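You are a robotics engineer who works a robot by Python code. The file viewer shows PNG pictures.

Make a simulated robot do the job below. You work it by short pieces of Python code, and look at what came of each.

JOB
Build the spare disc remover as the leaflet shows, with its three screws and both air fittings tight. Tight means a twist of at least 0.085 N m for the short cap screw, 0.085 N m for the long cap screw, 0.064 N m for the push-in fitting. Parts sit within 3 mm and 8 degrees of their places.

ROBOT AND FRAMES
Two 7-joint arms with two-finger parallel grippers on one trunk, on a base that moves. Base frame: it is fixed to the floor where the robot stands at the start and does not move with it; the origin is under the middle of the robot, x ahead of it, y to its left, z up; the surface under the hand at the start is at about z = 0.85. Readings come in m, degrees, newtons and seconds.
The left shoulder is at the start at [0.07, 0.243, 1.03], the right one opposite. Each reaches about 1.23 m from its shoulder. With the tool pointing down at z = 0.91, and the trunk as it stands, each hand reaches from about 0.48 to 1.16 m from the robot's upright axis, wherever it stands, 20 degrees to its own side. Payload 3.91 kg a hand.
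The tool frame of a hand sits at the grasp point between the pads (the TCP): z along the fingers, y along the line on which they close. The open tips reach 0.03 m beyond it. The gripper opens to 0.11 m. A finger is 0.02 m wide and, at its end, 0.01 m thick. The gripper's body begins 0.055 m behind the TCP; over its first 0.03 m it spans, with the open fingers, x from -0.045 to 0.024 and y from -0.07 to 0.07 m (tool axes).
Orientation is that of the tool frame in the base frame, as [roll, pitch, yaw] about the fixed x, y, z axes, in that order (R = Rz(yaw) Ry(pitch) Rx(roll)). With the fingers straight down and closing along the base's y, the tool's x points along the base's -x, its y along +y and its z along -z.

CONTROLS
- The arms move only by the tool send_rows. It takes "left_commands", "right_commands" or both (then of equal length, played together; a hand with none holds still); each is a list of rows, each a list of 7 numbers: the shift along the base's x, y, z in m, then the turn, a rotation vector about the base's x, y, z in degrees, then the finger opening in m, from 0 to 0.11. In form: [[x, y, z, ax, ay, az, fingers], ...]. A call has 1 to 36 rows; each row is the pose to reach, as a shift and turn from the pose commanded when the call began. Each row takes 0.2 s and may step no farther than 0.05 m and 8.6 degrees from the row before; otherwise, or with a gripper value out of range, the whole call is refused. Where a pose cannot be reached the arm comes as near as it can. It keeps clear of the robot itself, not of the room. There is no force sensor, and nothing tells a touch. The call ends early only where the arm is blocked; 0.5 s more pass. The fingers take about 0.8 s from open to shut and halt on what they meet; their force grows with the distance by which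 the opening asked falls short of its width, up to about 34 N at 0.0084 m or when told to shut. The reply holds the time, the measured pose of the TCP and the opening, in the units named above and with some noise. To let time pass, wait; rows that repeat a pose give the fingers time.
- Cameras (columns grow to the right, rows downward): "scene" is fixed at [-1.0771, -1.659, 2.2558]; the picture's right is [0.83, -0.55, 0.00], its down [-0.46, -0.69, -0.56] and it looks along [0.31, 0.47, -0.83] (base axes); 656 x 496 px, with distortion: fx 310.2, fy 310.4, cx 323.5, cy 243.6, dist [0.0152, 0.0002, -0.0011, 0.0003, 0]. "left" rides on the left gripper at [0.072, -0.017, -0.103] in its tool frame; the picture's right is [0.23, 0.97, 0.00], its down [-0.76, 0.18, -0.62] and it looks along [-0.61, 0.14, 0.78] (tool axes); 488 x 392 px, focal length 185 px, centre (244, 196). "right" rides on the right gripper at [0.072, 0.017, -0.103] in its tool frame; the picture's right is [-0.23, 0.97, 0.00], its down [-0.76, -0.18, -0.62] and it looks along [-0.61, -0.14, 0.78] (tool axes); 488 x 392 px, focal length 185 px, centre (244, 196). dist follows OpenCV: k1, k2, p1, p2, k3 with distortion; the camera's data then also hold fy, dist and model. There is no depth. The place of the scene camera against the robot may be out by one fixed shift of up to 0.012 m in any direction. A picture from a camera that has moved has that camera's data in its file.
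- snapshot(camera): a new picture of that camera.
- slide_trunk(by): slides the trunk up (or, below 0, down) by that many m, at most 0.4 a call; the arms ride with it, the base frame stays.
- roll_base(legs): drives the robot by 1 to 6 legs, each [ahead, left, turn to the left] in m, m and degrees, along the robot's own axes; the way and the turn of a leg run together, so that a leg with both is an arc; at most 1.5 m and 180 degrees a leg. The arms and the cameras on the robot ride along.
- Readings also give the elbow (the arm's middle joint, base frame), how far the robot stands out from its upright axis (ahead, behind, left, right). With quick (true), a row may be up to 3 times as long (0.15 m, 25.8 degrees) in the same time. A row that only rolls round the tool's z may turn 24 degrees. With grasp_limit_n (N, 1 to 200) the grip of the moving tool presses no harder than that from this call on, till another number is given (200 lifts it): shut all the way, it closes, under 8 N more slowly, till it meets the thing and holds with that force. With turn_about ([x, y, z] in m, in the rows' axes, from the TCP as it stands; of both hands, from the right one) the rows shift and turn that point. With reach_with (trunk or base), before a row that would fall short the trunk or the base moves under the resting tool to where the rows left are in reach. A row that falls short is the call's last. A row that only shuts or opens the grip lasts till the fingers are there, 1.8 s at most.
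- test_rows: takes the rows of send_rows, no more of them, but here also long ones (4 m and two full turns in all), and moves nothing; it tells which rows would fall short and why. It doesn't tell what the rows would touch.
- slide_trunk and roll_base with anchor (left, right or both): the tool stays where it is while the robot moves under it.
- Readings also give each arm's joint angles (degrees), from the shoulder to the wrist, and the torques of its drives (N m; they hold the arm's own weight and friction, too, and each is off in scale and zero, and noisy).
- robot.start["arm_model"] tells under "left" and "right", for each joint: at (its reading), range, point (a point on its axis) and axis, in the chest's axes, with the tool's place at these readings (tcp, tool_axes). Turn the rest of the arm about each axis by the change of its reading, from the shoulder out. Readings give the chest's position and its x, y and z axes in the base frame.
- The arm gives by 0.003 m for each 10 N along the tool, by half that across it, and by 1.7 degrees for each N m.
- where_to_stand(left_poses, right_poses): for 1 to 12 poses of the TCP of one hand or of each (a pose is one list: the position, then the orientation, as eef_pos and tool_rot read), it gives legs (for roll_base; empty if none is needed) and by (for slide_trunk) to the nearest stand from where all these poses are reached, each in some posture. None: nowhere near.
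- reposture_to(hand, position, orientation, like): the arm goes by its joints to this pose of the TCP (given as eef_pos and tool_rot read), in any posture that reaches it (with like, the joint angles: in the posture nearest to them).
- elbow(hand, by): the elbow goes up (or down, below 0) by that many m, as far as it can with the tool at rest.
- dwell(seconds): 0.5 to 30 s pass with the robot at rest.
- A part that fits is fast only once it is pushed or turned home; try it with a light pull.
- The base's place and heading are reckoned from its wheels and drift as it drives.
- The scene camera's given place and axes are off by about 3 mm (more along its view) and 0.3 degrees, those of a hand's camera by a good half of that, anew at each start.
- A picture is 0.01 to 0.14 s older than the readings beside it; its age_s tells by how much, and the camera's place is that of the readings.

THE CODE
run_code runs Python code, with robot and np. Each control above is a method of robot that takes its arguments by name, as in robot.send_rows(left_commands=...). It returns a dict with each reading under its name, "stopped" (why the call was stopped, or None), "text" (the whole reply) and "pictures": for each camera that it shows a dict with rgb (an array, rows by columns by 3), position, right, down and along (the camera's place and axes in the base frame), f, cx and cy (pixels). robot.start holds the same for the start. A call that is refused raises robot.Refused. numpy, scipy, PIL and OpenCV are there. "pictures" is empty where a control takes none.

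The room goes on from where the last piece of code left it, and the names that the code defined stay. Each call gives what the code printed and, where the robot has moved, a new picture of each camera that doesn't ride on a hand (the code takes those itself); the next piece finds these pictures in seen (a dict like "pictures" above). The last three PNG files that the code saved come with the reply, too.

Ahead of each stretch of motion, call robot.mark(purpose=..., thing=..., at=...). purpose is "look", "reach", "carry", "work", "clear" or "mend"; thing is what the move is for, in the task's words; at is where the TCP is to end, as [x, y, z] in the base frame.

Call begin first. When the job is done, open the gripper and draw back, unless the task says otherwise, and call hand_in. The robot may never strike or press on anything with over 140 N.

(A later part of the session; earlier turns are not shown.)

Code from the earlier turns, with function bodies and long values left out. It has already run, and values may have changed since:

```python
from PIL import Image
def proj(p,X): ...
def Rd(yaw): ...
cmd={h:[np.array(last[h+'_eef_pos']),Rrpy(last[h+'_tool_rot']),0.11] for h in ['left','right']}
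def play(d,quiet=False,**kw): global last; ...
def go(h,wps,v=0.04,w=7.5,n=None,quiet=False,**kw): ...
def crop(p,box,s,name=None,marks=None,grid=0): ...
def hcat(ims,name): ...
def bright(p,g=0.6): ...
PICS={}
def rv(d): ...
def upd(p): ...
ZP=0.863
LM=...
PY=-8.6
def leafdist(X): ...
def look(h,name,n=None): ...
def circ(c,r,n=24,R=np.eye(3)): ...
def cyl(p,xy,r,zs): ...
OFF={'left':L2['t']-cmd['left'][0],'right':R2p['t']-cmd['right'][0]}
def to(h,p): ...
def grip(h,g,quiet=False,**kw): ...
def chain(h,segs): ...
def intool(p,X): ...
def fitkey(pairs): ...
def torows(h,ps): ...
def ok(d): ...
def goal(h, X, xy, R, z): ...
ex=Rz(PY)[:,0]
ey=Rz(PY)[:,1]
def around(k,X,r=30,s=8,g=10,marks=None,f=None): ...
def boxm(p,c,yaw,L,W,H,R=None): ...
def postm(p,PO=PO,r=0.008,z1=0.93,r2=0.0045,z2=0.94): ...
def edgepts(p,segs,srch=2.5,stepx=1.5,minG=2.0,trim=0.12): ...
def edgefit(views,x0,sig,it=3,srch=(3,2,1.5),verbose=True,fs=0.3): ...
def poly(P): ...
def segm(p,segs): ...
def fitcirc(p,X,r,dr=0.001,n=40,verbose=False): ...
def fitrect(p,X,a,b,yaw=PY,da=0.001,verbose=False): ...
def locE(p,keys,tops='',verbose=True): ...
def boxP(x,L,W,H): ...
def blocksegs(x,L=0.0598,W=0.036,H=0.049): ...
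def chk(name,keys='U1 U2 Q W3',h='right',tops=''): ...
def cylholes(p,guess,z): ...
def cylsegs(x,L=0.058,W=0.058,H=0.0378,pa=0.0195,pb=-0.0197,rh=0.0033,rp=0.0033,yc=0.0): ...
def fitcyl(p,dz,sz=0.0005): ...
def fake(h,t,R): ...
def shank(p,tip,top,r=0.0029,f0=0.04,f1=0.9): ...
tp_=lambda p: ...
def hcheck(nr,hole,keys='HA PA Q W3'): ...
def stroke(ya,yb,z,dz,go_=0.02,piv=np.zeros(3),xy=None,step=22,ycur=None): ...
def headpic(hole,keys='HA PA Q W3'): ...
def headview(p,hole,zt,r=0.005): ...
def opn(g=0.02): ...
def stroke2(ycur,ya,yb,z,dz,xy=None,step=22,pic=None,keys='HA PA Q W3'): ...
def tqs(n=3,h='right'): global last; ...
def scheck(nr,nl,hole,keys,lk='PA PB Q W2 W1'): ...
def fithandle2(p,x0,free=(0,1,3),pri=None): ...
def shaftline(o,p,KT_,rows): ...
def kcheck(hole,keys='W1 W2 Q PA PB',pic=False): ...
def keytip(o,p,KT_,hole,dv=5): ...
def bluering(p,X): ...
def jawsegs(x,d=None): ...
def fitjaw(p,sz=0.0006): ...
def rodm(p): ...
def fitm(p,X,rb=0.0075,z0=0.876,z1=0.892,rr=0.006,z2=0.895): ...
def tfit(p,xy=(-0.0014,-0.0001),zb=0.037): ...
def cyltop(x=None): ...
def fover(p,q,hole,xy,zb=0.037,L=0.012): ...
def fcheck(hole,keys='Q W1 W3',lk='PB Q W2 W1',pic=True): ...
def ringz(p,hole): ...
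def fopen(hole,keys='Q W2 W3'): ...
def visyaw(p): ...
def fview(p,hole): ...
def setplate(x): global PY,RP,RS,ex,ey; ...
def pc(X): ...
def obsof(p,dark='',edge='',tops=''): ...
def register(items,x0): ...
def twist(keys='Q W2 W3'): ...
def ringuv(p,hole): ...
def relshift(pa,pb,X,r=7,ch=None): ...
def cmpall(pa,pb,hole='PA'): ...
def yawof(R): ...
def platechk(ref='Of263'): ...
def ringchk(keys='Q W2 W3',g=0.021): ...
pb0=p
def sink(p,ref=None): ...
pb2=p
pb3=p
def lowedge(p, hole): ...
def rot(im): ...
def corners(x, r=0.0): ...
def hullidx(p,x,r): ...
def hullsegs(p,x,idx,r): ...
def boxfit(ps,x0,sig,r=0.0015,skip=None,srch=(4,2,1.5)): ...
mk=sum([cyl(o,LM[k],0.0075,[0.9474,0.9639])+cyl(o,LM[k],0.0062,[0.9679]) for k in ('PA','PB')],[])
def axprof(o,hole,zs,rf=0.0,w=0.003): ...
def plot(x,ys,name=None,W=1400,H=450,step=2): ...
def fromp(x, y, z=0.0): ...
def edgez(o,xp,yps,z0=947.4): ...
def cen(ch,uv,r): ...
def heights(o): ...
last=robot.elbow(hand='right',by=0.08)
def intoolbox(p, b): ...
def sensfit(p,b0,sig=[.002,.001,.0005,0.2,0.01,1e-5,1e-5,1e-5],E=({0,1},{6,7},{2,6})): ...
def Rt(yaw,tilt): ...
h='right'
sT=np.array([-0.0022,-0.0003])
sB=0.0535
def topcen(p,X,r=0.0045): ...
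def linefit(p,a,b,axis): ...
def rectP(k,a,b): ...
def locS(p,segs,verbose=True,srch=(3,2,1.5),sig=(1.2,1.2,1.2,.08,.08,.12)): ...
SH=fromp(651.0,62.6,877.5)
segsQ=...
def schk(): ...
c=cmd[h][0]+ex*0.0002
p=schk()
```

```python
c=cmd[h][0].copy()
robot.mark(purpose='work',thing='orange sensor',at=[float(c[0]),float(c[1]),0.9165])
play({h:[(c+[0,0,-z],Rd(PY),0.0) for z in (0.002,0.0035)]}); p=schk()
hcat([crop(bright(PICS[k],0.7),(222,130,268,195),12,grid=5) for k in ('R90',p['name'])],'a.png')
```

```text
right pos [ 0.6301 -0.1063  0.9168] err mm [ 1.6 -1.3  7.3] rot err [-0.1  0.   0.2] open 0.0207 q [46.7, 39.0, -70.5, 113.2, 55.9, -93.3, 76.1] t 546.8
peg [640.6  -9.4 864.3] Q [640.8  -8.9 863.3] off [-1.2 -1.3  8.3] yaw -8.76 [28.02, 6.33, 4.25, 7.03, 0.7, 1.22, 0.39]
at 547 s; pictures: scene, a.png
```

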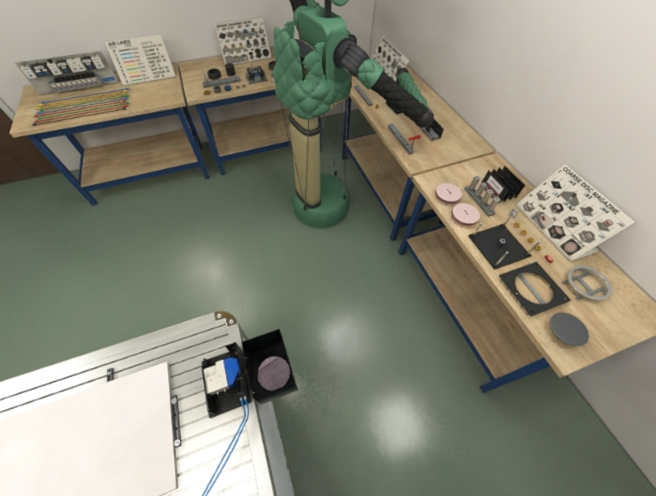

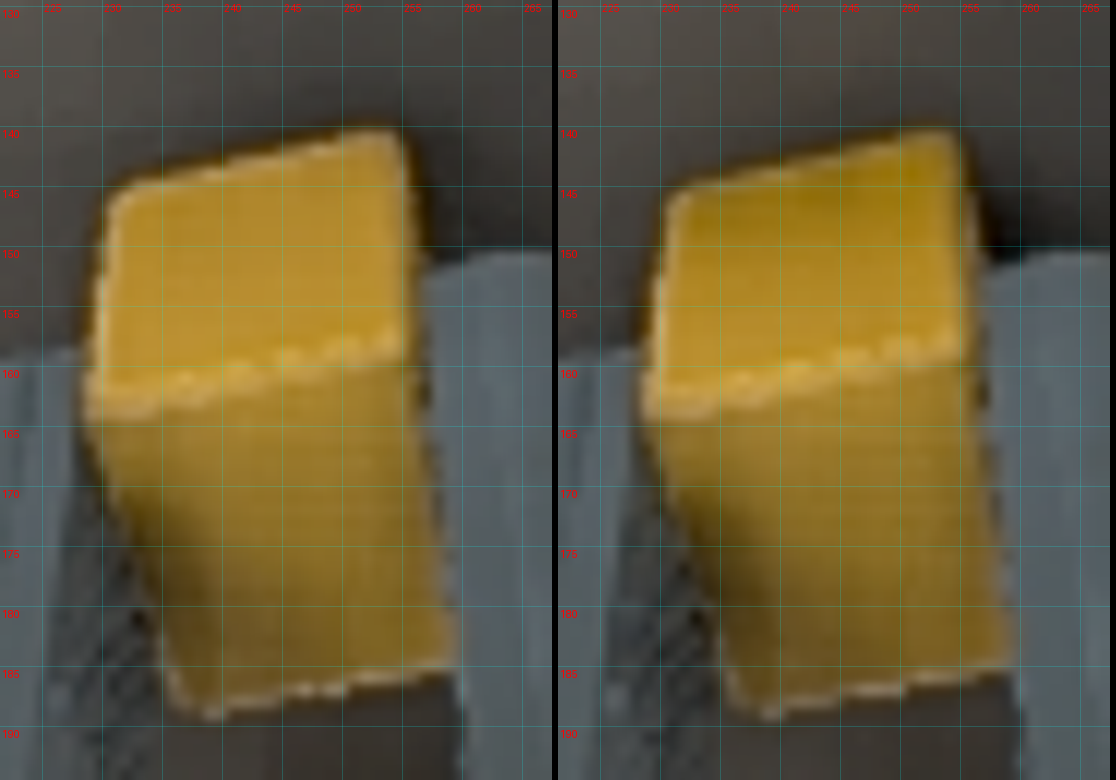

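```python
h='right'; c=cmd[h][0].copy(); c[2]=0.9162
robot.mark(purpose='clear',thing='orange sensor',at=[float(c[0]),float(c[1]),0.95])
play({h:[(c+[0,0,-0.003],Rd(PY),0.0),(c,Rd(PY),0.0),(c,Rd(PY),0.031)]},quiet=True)
TN=15; NY=-45.7; NZ=np.array([0.5174,-0.0186,0.8697]); Rn=Rt(NY,TN); OFF['right']=np.array([0,0,0.0003])
gN=to(h,NZ-[0,0,0.007]-Rn@[-0.0014,-0.0001,0.022]); hov=gN+[0,0,0.024]; print(gN)
ps=chain(h,[([(c+[0,0,0.025],Rd(PY),0.032),([0.60,-0.10,0.965],Rt(-16,3),0.034),([0.555,-0.075,0.96],Rt(-30,9),0.034),(hov+[0.004,-0.006,0.016],Rt(-43,14),0.034),(hov,Rn,0.034)],dict(v=0.025,w=7))])
print(len(ps)); ok({h:ps})
robot.mark(purpose='reach',thing='brass nozzle block',at=[float(v) for v in gN])
play({h:ps}); print(last['right_elbow'])
p=look('right','R94')
xn=np.r_[NZ,NY,0,0,0.019,0.019,0.022]
hcat([Image.fromarray(p['rgb']).resize((976,784),Image.BICUBIC),around('R94',NZ-[0,0,0.01],r=32,s=12,g=5,marks=boxm(p,NZ,NY,0.019,0.019,0.022))],'a.png')
```

```text
[ 0.51255032 -0.01348716  0.88328802]
10
right pos [ 0.5117 -0.0139  0.9073] err mm [-0.9 -0.4  0. ] rot err [-0.1 -0.3  0.1] open 0.0341 q [44.8, 29.6, -81.5, 122.8, 36.9, -107.3, 130.4] t 550.5
[0.4199, -0.4772, 1.0556]
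at 550 s; pictures: scene, a.png
```

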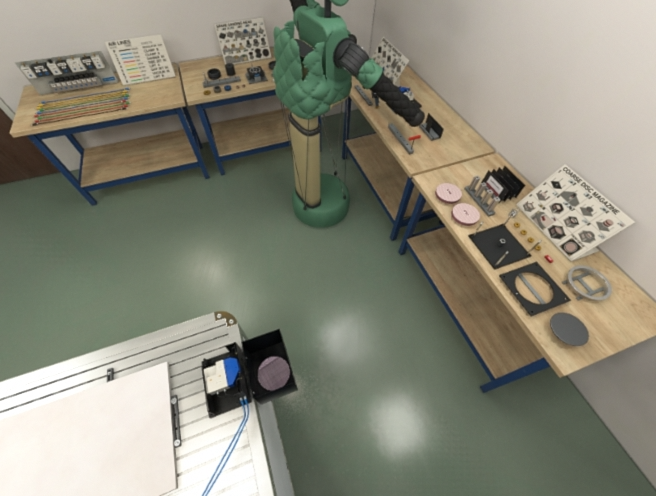

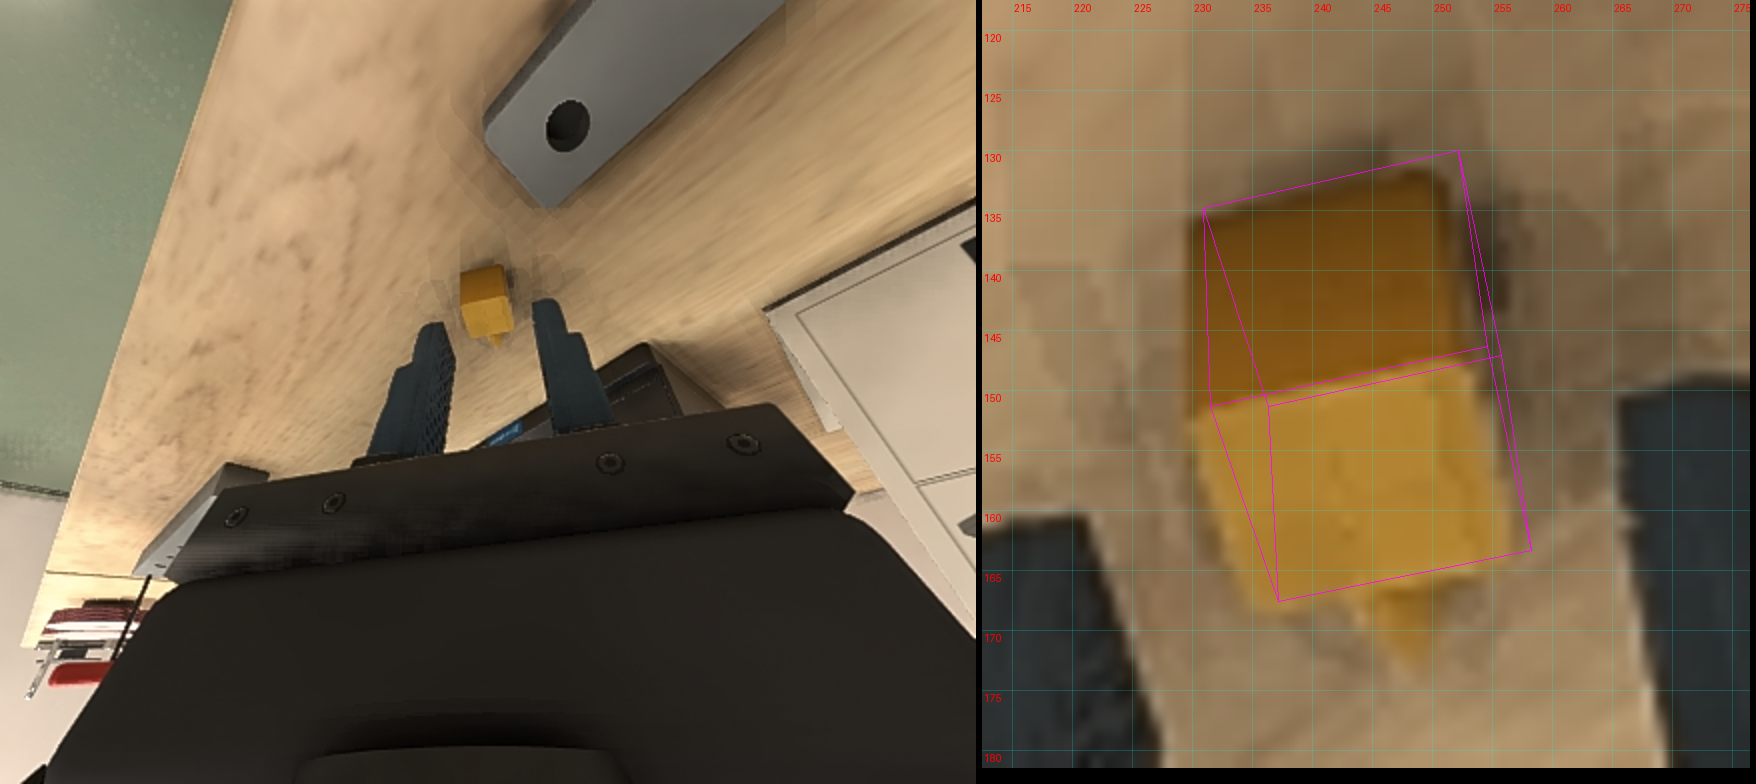

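```python
def nsegs(x,E=((6,7),(2,3),(2,6),(1,2),(0,1),(0,3),(3,7))):
    Pn=corners(x); return [(Pn[i],Pn[j]) for i,j in E]
xn1=edgefit([(p,nsegs)],[*(NZ+p['R']@[0,-0.0013,0]),NY,0,0,0.019,0.019,0.022],[.003,.003,.0007,3,0.01,0.01,.001,.001,.001],srch=(2.5,1.5,1.5)); print(np.round(xn1,4),yawof(p['R']))
e=intool(p,xn1[:3]-[0,0,0.007]); print(e*1000)
around('R94',NZ-[0,0,0.01],r=32,s=12,g=0,marks=segm(p,nsegs(xn1))).save('a.png')
```

```text
edgefit n [86] med res 0.19
[ 5.16700e-01 -2.00000e-02  8.69800e-01 -4.70003e+01  0.00000e+00
 -2.00000e-04  1.97000e-02  2.00000e-02  2.16000e-02] -45.58865242501105
[ 4.47667196 -0.6497826  44.70946489]
at 550 s; pictures: a.png
```

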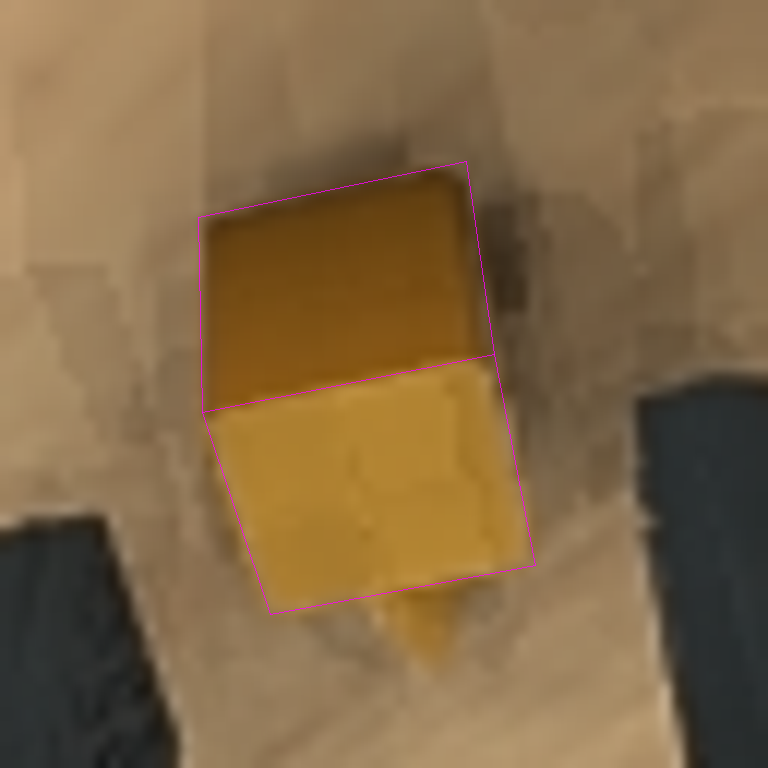

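```python
NY=-46.4; Rn=Rt(NY,TN); d=p['R']@(e-[-0.0014,0.0001,0.022]); c=cmd[h][0]+d; print(d)
go(h,[(c+[0,0,0.008],Rn,0.032),(c,Rn,0.028)],v=0.009); grip(h,0.0); print(last['right_elbow'])
p=look('right','R95')
xn2=edgefit([(p,lambda x:nsegs(x,((6,7),(2,3),(2,6),(0,1))))],xn1,[.002,.002,.0003,1,0.01,0.01,1e-5,1e-5,1e-5],srch=(2.5,1.5,1.5)); print(np.round(xn2,4),yawof(p['R']))
print('top',intool(p,xn2[:3])*1000,'bottom',intool(p,np.r_[xn2[:2],xn2[2]-xn2[8]])*1000)
hcat([Image.fromarray(p['rgb']).resize((976,784),Image.BICUBIC),around('R95',NZ-[0,0,0.01],r=32,s=12,g=0,marks=segm(p,nsegs(xn2)))],'a.png')
q=PICS['Rg285']; J=[(771,28),(771,47),(743,76),(717,76),(691,47),(691,28),(771,28)]
crop(bright(q,0.8),(150,0,310,170),6,'b.png',marks=[proj(q,np.array([fromp(*j,952) for j in J]))]+cyl(q,LM['PO'],0.007,[0.9315])+cyl(q,LM['PO'],0.004,[0.9425])+[proj(q,rectP('W3',.003,.0152))])
```

```text
[-0.00028131 -0.00071416 -0.02345694]
right pos [ 0.5122 -0.0132  0.8833] err mm [-0.1  1.  -0.5] rot err [-0.2 -0.1 -0.2] open 0.0284 q [43.9, 29.5, -82.5, 120.7, 35.7, -105.6, 130.8] t 551.7
right pos [ 0.5107 -0.0136  0.8836] err mm [-1.6  0.6 -0.2] rot err [-0.3  0.1  0. ] open 0.0198 q [43.8, 29.4, -82.5, 120.7, 35.7, -105.7, 130.8] t 552.3
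[0.414, -0.4754, 1.047]
edgefit n [61] med res 0.14
[ 5.17100e-01 -1.98000e-02  8.70000e-01 -4.70437e+01  0.00000e+00
  9.00000e-04  1.97000e-02  2.00000e-02  2.16000e-02] -46.44602078124067
top [-4.42739435 -0.09388367 15.73685782] bottom [1.23246384e+00 7.81402122e-03 3.66048687e+01]
at 552 s; pictures: scene, a.png, b.png
```

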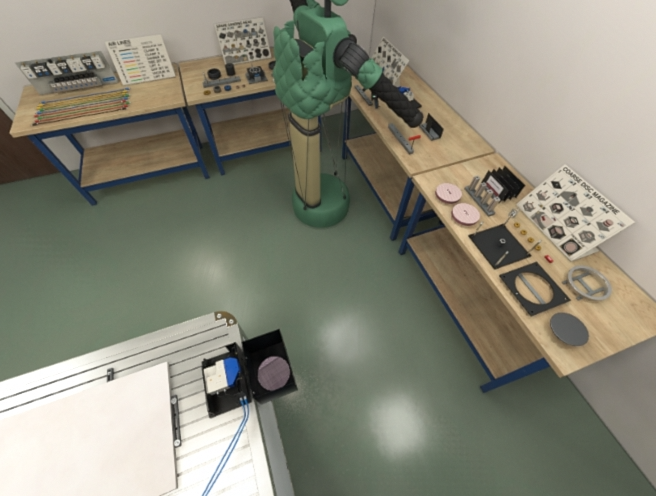

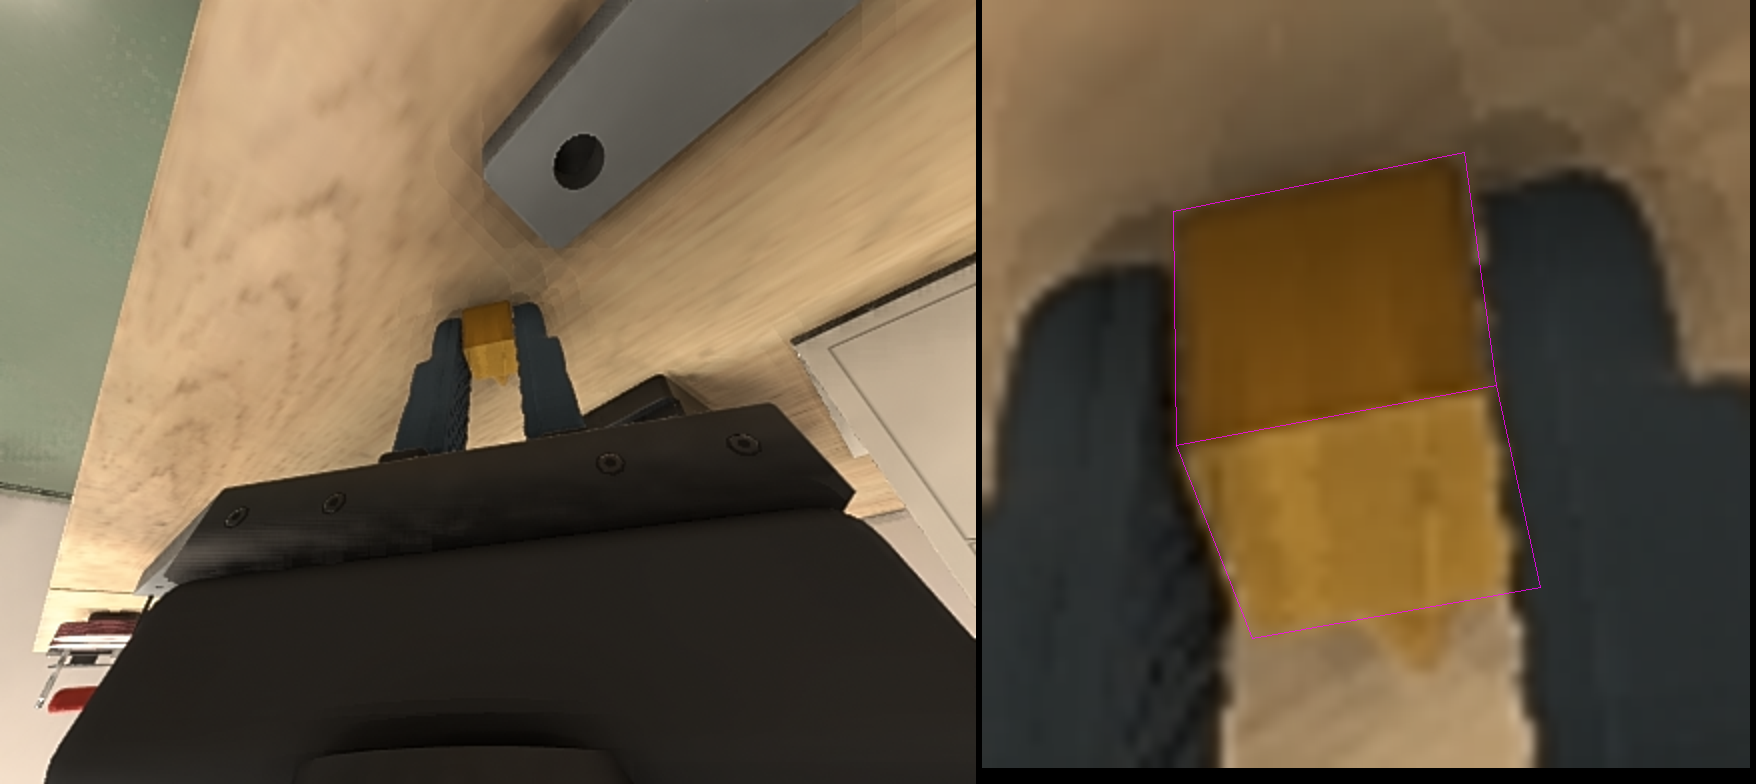

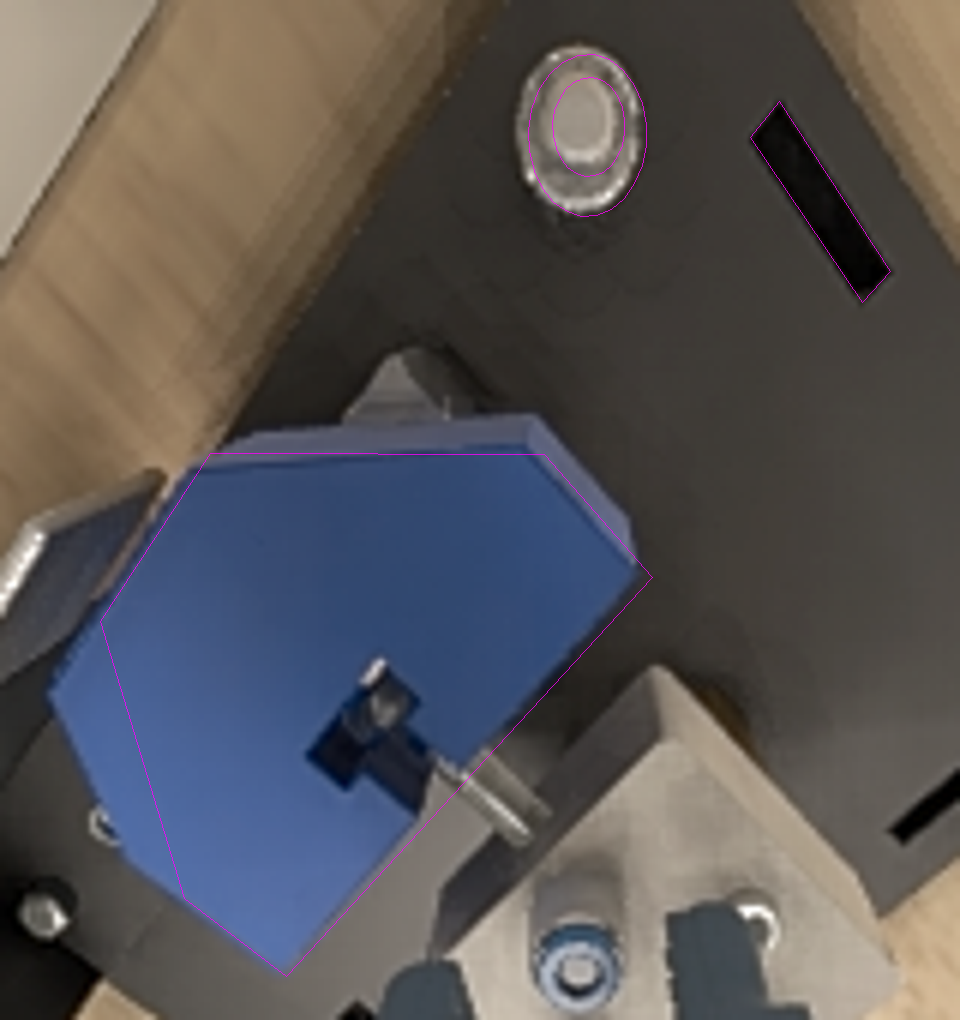

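```python
nB=np.array([0.0010,0.0,0.0369]); nUp=p['R'].T@[0,0,1]; print(np.degrees(np.arccos(-nUp[2])),nUp)
pN=p
q=PICS['Rg285']; q['d']=np.zeros(6); upd(q); locE(q,'W1 W3')
for k in ['R84','Rg288',pb0['name'],pb2['name'],pb3['name'],'Rg285','Rg287']:
    q=PICS[k]; X,r_=fitcirc(q,LM['PO'],0.0035,0.0005); X2,r2=fitcirc(q,np.r_[LM['PO'][:2],0.9315],0.0072,0.0005); print(k,'spigot',pc(X),round(r_*1000,2),'shoulder',pc(X2),round(r2*1000,2),'cam',pc(q['position']))
hcat([around(k,np.r_[LM['PO'][:2],0.937],r=20,s=12,g=0,marks=cyl(PICS[k],LM['PO'],0.007,[0.9315])+cyl(PICS[k],LM['PO'],0.004,[0.9425,0.9315])) for k in ['R84',pb3['name'],'Rg285','Rg287']],'a.png')
```

```text
15.177135679814333 [-0.26176181 -0.0047034  -0.96512105]
Rg285 d [-1.57  0.37  1.67 -0.    0.02 -0.03] t [ 720.5 -109.2 1007.4] {'W1': 0.12, 'W3': 0.05}
R84 spigot [796.   64.2 942.5] 3.49 shoulder [796.1  64.5 931.5] 6.67 cam [ 697.6   69.3 1090.1]
Rg288 spigot [795.8  64.1 942.5] 3.57 shoulder [796.2  64.5 931.5] 6.55 cam [ 698.1   70.8 1090.8]
Rg274 spigot [796.   64.6 942.5] 3.56 shoulder [796.5  64.9 931.5] 6.63 cam [ 698.    30.8 1090.7]
Rg278 spigot [795.8  64.2 942.5] 3.61 shoulder [796.4  64.5 931.5] 6.54 cam [ 699.4   30.7 1090.6]
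Rg282 spigot [795.9  64.4 942.5] 3.6 shoulder [796.5  65.  931.5] 6.88 cam [ 697.9   30.7 1091. ]
Rg285 spigot [795.5  65.4 942.5] 3.8 shoulder [795.3  65.4 931.5] 7.19 cam [ 784.9   56.1 1110.6]
Rg287 spigot [795.5  65.2 942.5] 3.78 shoulder [795.4  65.3 931.5] 7.21 cam [ 784.5   55.4 1091.9]
at 552 s; pictures: a.png
```

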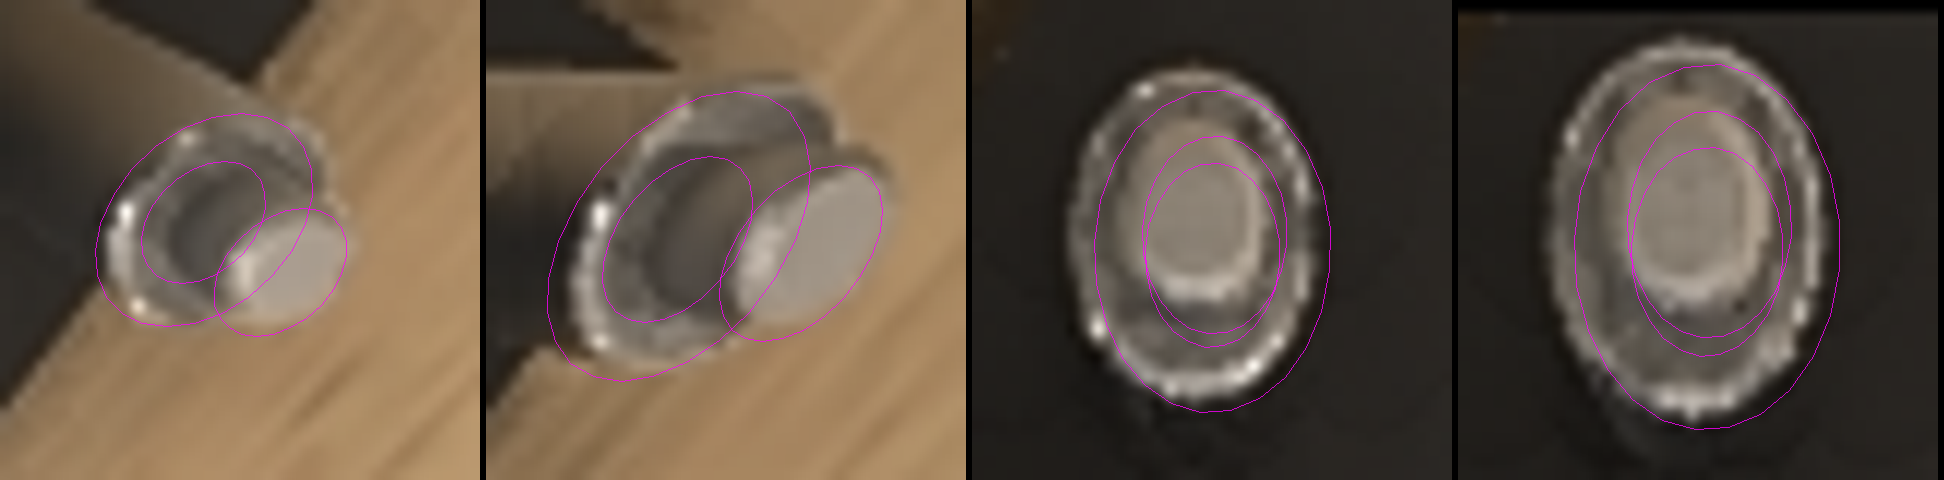

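```python
h='right'; c=cmd[h][0].copy(); POST=fromp(795.5,64.6,943.0); Rp=Rt(PY+90,TN); print(Rp@nUp)
OFF['right']=np.array([-0.0003,0.0003,0.0008]); hov=to(h,POST+[0,0,0.005]-Rp@nB); print(hov)
ps=chain(h,[([(c+[0,0,0.015],Rn,0.0),([0.52,-0.035,0.955],Rt(-36,TN)),([0.57,-0.085,1.02],Rt(-5,TN)),([0.68,-0.11,1.028],Rt(42,TN)),([0.765,-0.088,1.02],Rt(73,TN)),(hov+[-0.002,-0.002,0.014],Rt(80,TN)),(hov,Rp)],dict(v=0.03,w=8))])
print(len(ps)); ok({h:ps})
def handpts(t,R):
    P=[[x,y,z] for x in (-0.05,0.03) for y in (-0.06,0.06) for z in (-0.055,-0.10,-0.15,-0.2)]+[[0.1,0.04,-0.1],[0.1,-0.01,-0.1]]
    return t+np.array(P)@R.T
print('leaflet',np.round([leafdist(handpts(t,R)).min() for t,R,_ in ps],3))
robot.mark(purpose='carry',thing='brass nozzle block',at=[float(v) for v in hov])
play({h:ps}); print(last['right_elbow'])
p=look('right','R96'); Image.fromarray(p['rgb']).resize((1464,1176),Image.BICUBIC).save('a.png')
```

```text
[0.00512429 0.00227395 0.99998429]
[ 0.7928872  -0.06706315  0.98310148]
19
leaflet [0.117 0.129 0.14  0.142 0.144 0.148 0.151 0.142 0.135 0.128 0.123 0.118
 0.112 0.1   0.088 0.077 0.063 0.044 0.041]
right pos [ 0.7913 -0.0675  0.9837] err mm [-1.6 -0.4  0.6] rot err [-0.2 -0.1 -0.2] open 0.0198 q [68.8, 36.1, -85.0, 96.6, 77.1, -70.3, -21.4] t 556.6
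[0.4955, -0.5289, 1.2353]
at 557 s; pictures: scene, a.png
```

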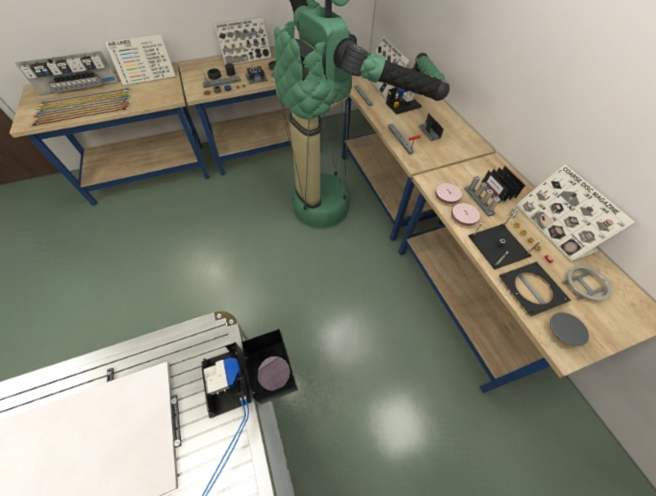

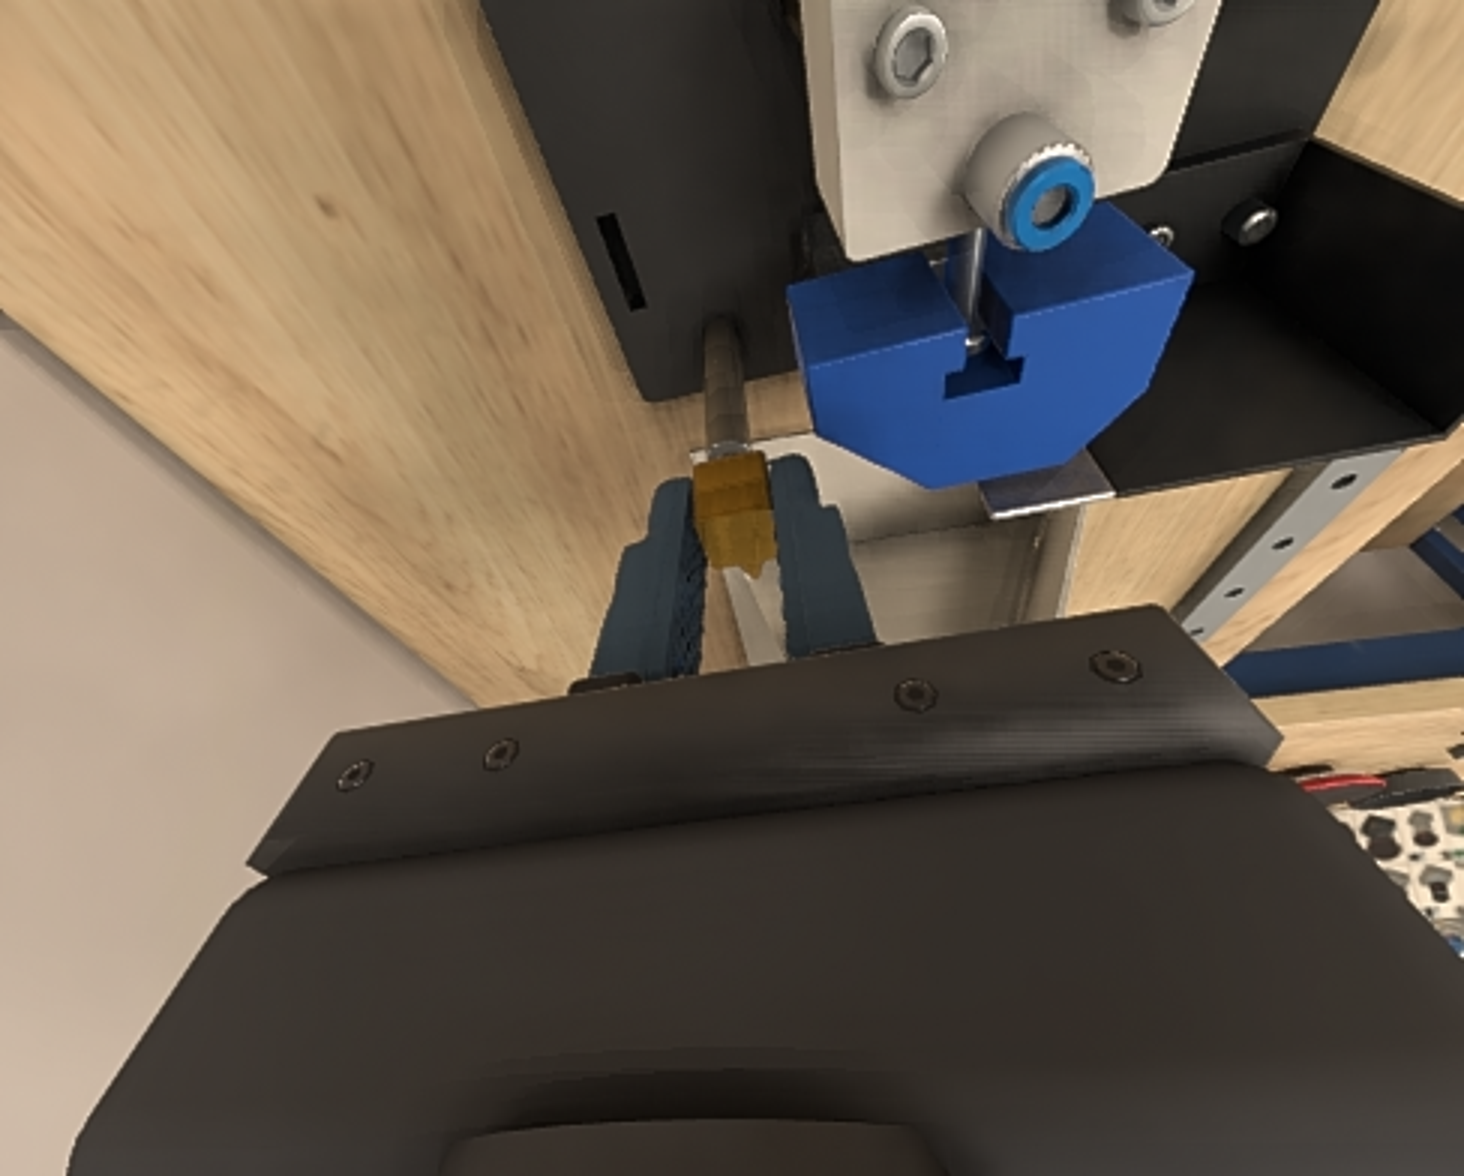

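```python
for k in ['Rg285','Rg287','R83','Rf262']:
    if k=='R83': continue
    q=PICS[k]; print(k,'far',linefit(q,(830,-60,863.3),(830,30,863.3),0),'left',linefit(q,(770,84,863.3),(800,84,863.3),1),'HB',pc(fitcirc(q,np.r_[LM['HB'][:2],0.9534],0.005,0.0005)[0]),fitcirc(q,np.r_[LM['HB'][:2],0.9534],0.005,0.0005)[1])
for k in [pb3['name'],pb2['name'],'R84']:
    q=PICS[k]; print(k,'far',linefit(q,(830,-60,863.3),(830,30,863.3),0),'HB',pc(fitcirc(q,np.r_[LM['HB'][:2],0.9534],0.005,0.0005)[0]),'ringA',pc(fitcirc(q,np.r_[LM['PA'][:2],0.9679],0.0062,0.0005)[0]))
def sidesegs(p,X,r,z0,z1):
    d=X[:2]-p['position'][:2]; D=np.linalg.norm(d); d/=D; s=np.array([-d[1],d[0]]); a=r/D
    return [(np.r_[X[:2]+r*(sg*s*np.sqrt(1-a*a)-d*a),z0],np.r_[X[:2]+r*(sg*s*np.sqrt(1-a*a)-d*a),z1]) for sg in (1,-1)]
def nblock(p): 
    B=p['t']+p['R']@nB; U=p['R']@nUp; return np.r_[B+U*0.022,yawof(p['R']),0,0,0.0198,0.020,0.022]
mk=[proj(p,rectP('W3',.003,.0152))]+cyl(p,POST,0.007,[ZP,0.9328])+cyl(p,POST,0.004,[0.9328,0.943])+segm(p,nsegs(nblock(p)))+cyl(p,LM['HB'],0.005,[0.9534])+cyl(p,LM['PA'],0.0062,[0.9679])
hcat([crop(bright(p,0.7),(190,60,275,195),8,marks=mk),crop(bright(p,0.8),(280,0,380,95),10,marks=mk)],'a.png')
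```

```text
Rg285 far [2.59 3.  ] left [3.36 3.19] HB [747.5 -17.2 953.4] 0.004040659123724212
Rg287 far [2.54 2.93] left [3.46 2.61] HB [747.6 -17.8 953.4] 0.0039936745579576445
Traceback (most recent call last):
  File "code269", line 3, in <module>
    q=PICS[k]; print(k,'far',linefit(q,(830,-60,863.3),(830,30,863.3),0),'left',linefit(q,(770,84,863.3),(800,84,863.3),1),'HB',pc(fitcirc(q,np.r_[LM['HB'][:2],0.9534],0.005,0.0005)[0]),fitcirc(q,np.r_[LM['HB'][:2],0.9534],0.005,0.0005)[1])
                                                                                ~~~~~~~^^^^^^^^^^^^^^^^^^^^^^^^^^^^^^^^^^^
  File "code258", line 9, in linefit
    return np.round(edgefit([(p,m)],[0,0],[3,3],verbose=False,srch=(4,2,1.5)),2)
                    ~~~~~~~^^^^^^^^^^^^^^^^^^^^^^^^^^^^^^^^^^^^^^^^^^^^^^^^^^
  File "code128", line 36, in edgefit
    s=least_squares(f,(x-x0)/sig,loss='soft_l1',f_scale=fs); x=x0+s.x*sig
  File "code128", line 35, in f
    return np.r_[np.concatenate(r),z*0.3]
                 ~~~~~~~~~~~~~~^^^
ValueError: need at least one array to concatenate
at 557 s; pictures: none, as the robot has not moved
```

```python
for k in [pb3['name'],pb2['name'],'R84']:
    q=PICS[k]; print(k,'far',linefit(q,(830,-60,863.3),(830,30,863.3),0),'HB',pc(fitcirc(q,np.r_[LM['HB'][:2],0.9534],0.005,0.0005)[0]),'ringA',pc(fitcirc(q,np.r_[LM['PA'][:2],0.9679],0.0062,0.0005)[0]))
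def sidesegs(p,X,r,z0,z1):
    d=X[:2]-p['position'][:2]; D=np.linalg.norm(d); d/=D; s=np.array([-d[1],d[0]]); a=r/D
    return [(np.r_[X[:2]+r*(sg*s*np.sqrt(1-a*a)-d*a),z0],np.r_[X[:2]+r*(sg*s*np.sqrt(1-a*a)-d*a),z1]) for sg in (1,-1)]
def nblock(p): 
    B=p['t']+p['R']@nB; U=p['R']@nUp; return np.r_[B+U*0.022,yawof(p['R']),0,0,0.0198,0.020,0.022]
segsP=lambda p: poly(rectP('W3',.0031,.01525))+poly([fromp(832.8,-50,863.3),fromp(832.8,78,863.3)])+poly([fromp(826,87.2,863.3),fromp(805,87.2,863.3)])+sidesegs(p,POST,0.007,0.87,0.928)+poly(circ(fromp(730.9,1.0,967.6),0.0062,24))
locS(p,segsP(p)); print('block bottom',pc(p['t']+p['R']@nB),'post',pc(POST),'up',p['R']@nUp)
mk=segm(p,segsP(p))+cyl(p,POST,0.007,[ZP,0.9328])+cyl(p,POST,0.004,[0.9328,0.943])+segm(p,nsegs(nblock(p)))+cyl(p,LM['HB'],0.005,[0.9534])
hcat([crop(bright(p,0.7),(190,60,275,195),8,marks=mk),crop(bright(p,0.8),(280,0,380,95),10,marks=mk)],'a.png')
hcat([crop(bright(p,0.7),(224,135,264,170),22,marks=mk),crop(bright(p,0.7),(224,135,264,170),22)],'b.png')
```

```text
Rg282 far [2.34 2.62] HB [748.3 -18.2 953.4] ringA [730.6   1.  967.9]
Rg278 far [2.22 2.6 ] HB [749.4 -18.6 953.4] ringA [730.7   1.  967.9]
R84 far [2.29 2.55] HB [749.  -17.7 953.4] ringA [730.1   1.9 967.9]
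R96 n 236 med 0.12 d [-0.31 -0.43 -0.33  0.06  0.03  0.12] t [793.8  54.4 982.8] yaw 80.94
block bottom [793.8  62.9 946.9] post [795.5  64.6 943. ] up [0.00485977 0.00422673 0.99997926]
at 557 s; pictures: a.png, b.png
```

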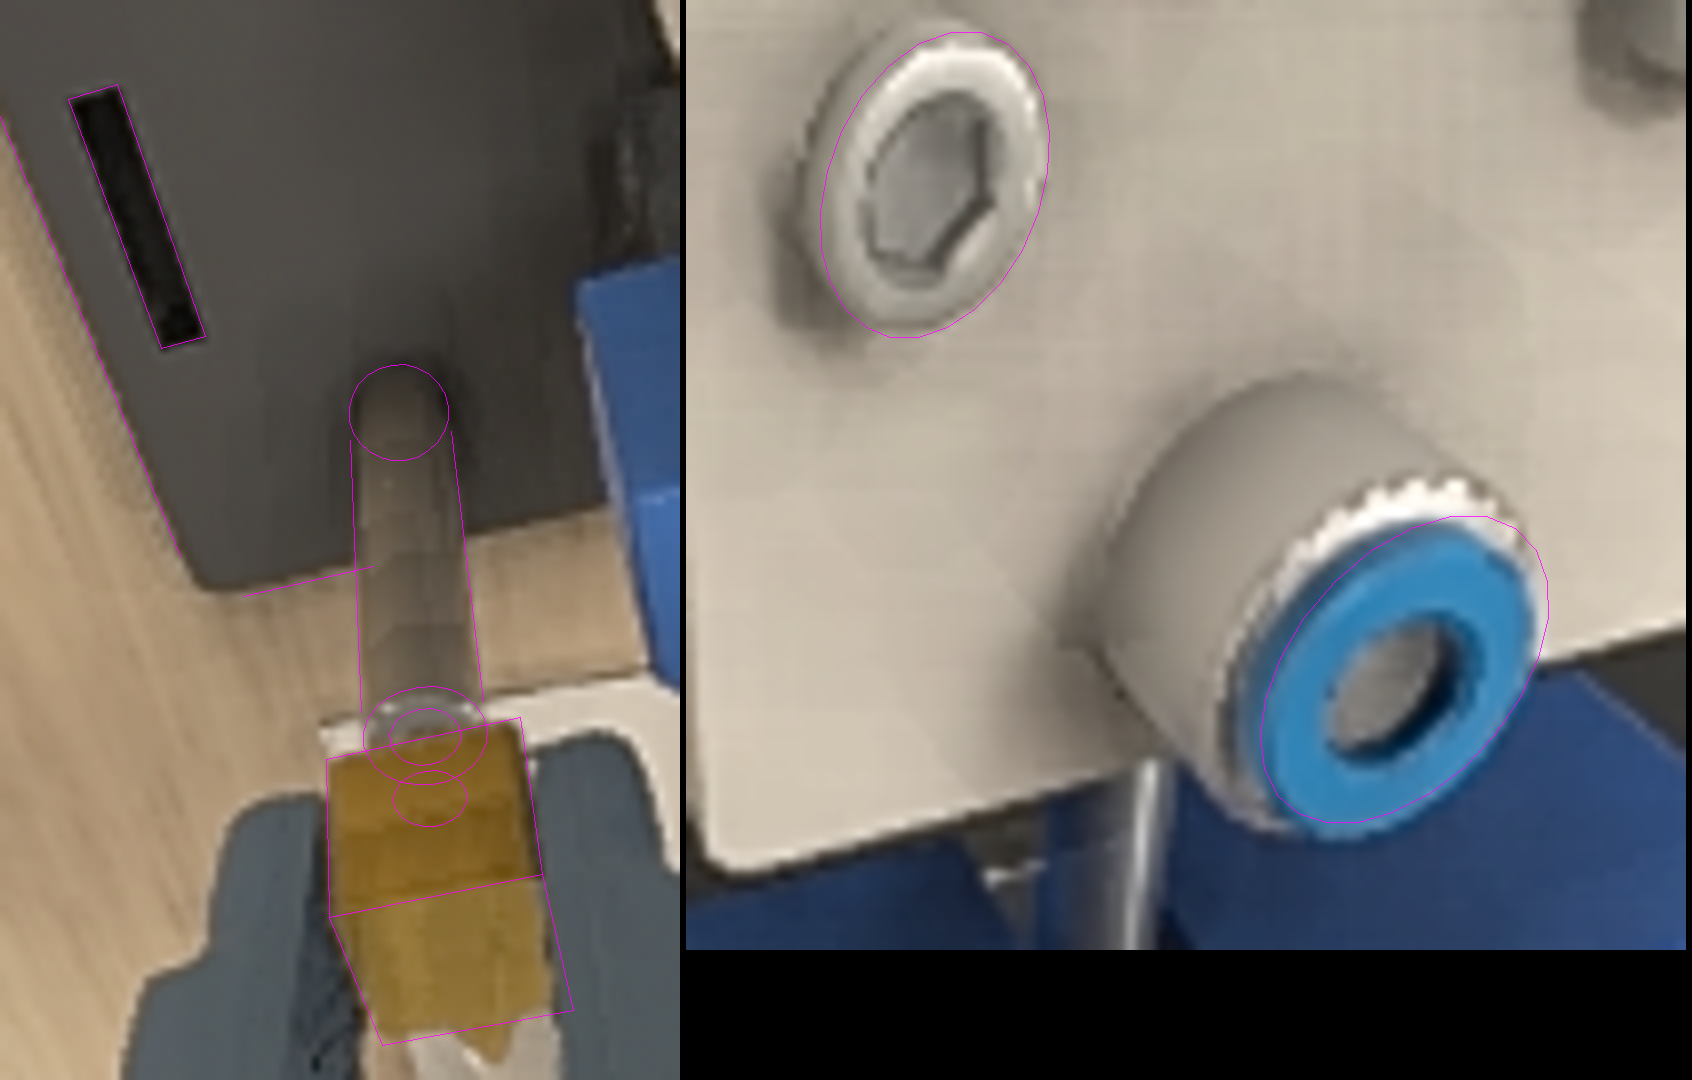

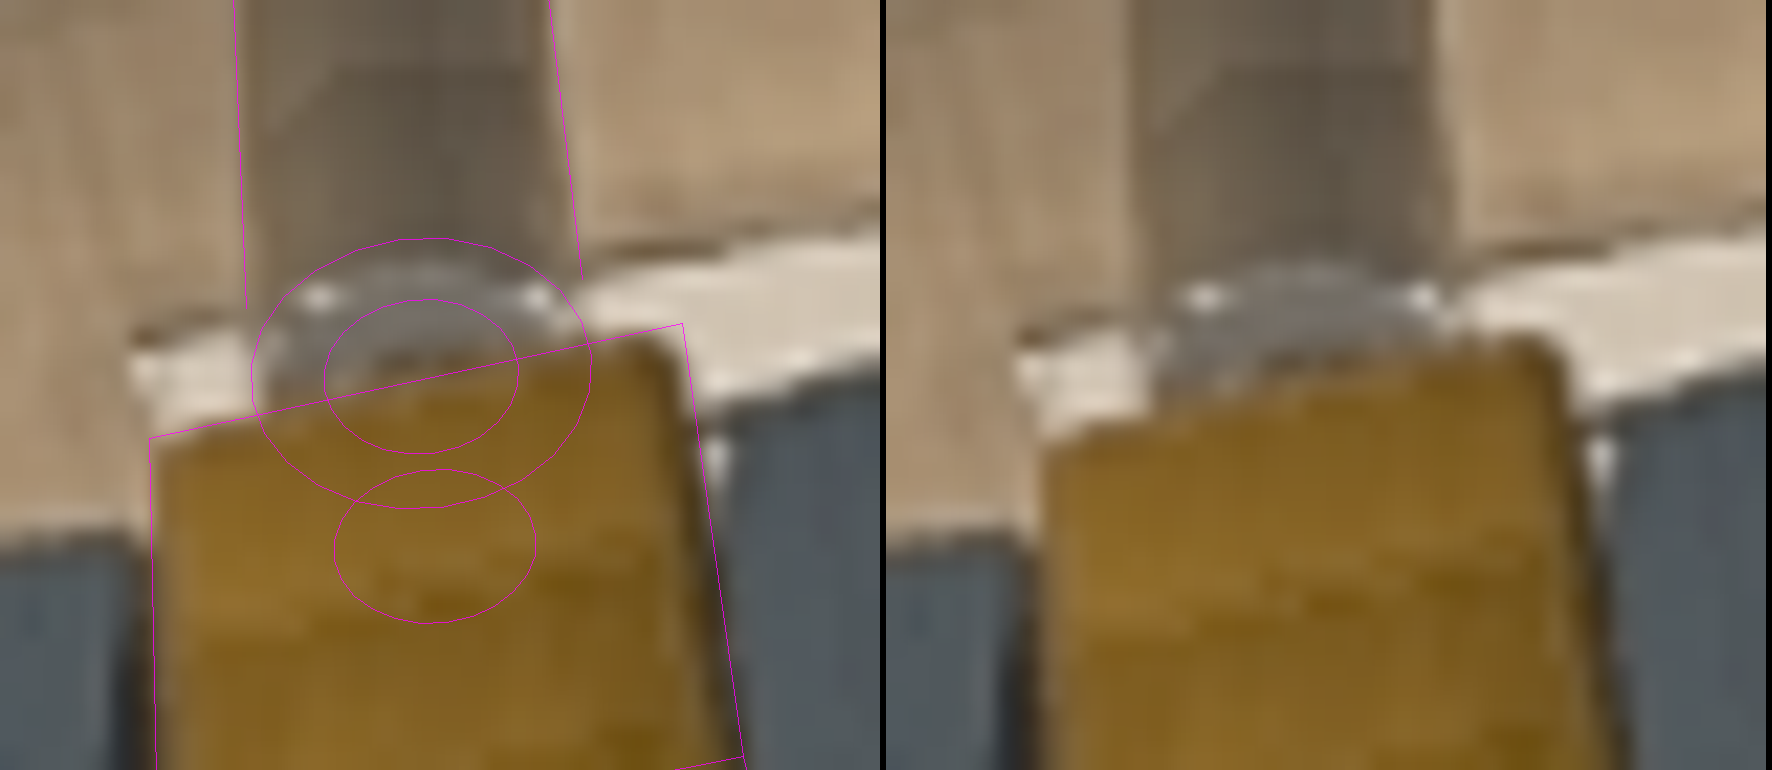

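```python
segsP=lambda p: poly(rectP('W3',.0031,.01525))+poly([fromp(832.7,-50,863.3),fromp(832.7,78,863.3)])+poly([fromp(826,86.3,863.3),fromp(805,86.3,863.3)])+sidesegs(p,POST,0.0067,0.885,0.928)+poly(circ(fromp(731.2,1.4,967.6),0.0062,24))
POST=fromp(795.6,64.5,943.0)
def nchk(pic=True):
    p=look('right','R%d'%len(PICS)); locS(p,segsP(p),verbose=False); print('block bottom',pc(p['t']+p['R']@nB),'post',pc(POST),'off',np.round((p['t']-cmd['right'][0])*1000,1),'up',np.round(np.degrees(p['R']@nUp)[:2],2),last['right_joint torques'])
    mk=segm(p,segsP(p))+cyl(p,POST,0.0067,[0.9328])+segm(p,nsegs(nblock(p)))
    if pic: hcat([crop(bright(p,0.7),(220,125,270,195),12,marks=mk),crop(bright(p,0.7),(220,125,270,195),12),crop(bright(PICS['R96'],0.7),(220,125,270,195),12)],'a.png')
    return p
locS(p,segsP(p)); d=POST-(p['t']+p['R']@nB); d[2]=0; print(d,last['right_joint torques'])
Rp=rv(np.array([0.2,-0.25,0]))@Rp
c=cmd[h][0]+d-(Rp-cmd[h][1])@nB
play({h:[(c+[0,0,-z],Rp,0.0) for z in (0.0005,0.0015,0.0025)]}); p=nchk()
```

```text
R96 n 238 med 0.10 d [-0.26 -0.95 -0.19  0.19  0.09  0.08] t [793.9  53.8 983. ] yaw 80.90
[0.00199163 0.00177307 0.        ] [50.8, 2.46, 15.61, 7.44, 0.66, 0.33, 0.48]
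right pos [ 0.7958 -0.0654  0.9798] err mm [ 1.1  0.  -0.8] rot err [ 0.1  0.  -0.1] open 0.0198 q [68.5, 35.9, -84.9, 96.0, 77.0, -69.8, -21.8] t 557.5
block bottom [797.2  65.5 942.7] post [795.6  64.5 943. ] off [-0.5 -0.9 -2. ] up [ 0.1  -0.08] [50.54, 3.43, 16.3, 6.26, 0.9, 0.45, 0.36]
at 558 s; pictures: scene, a.png
```

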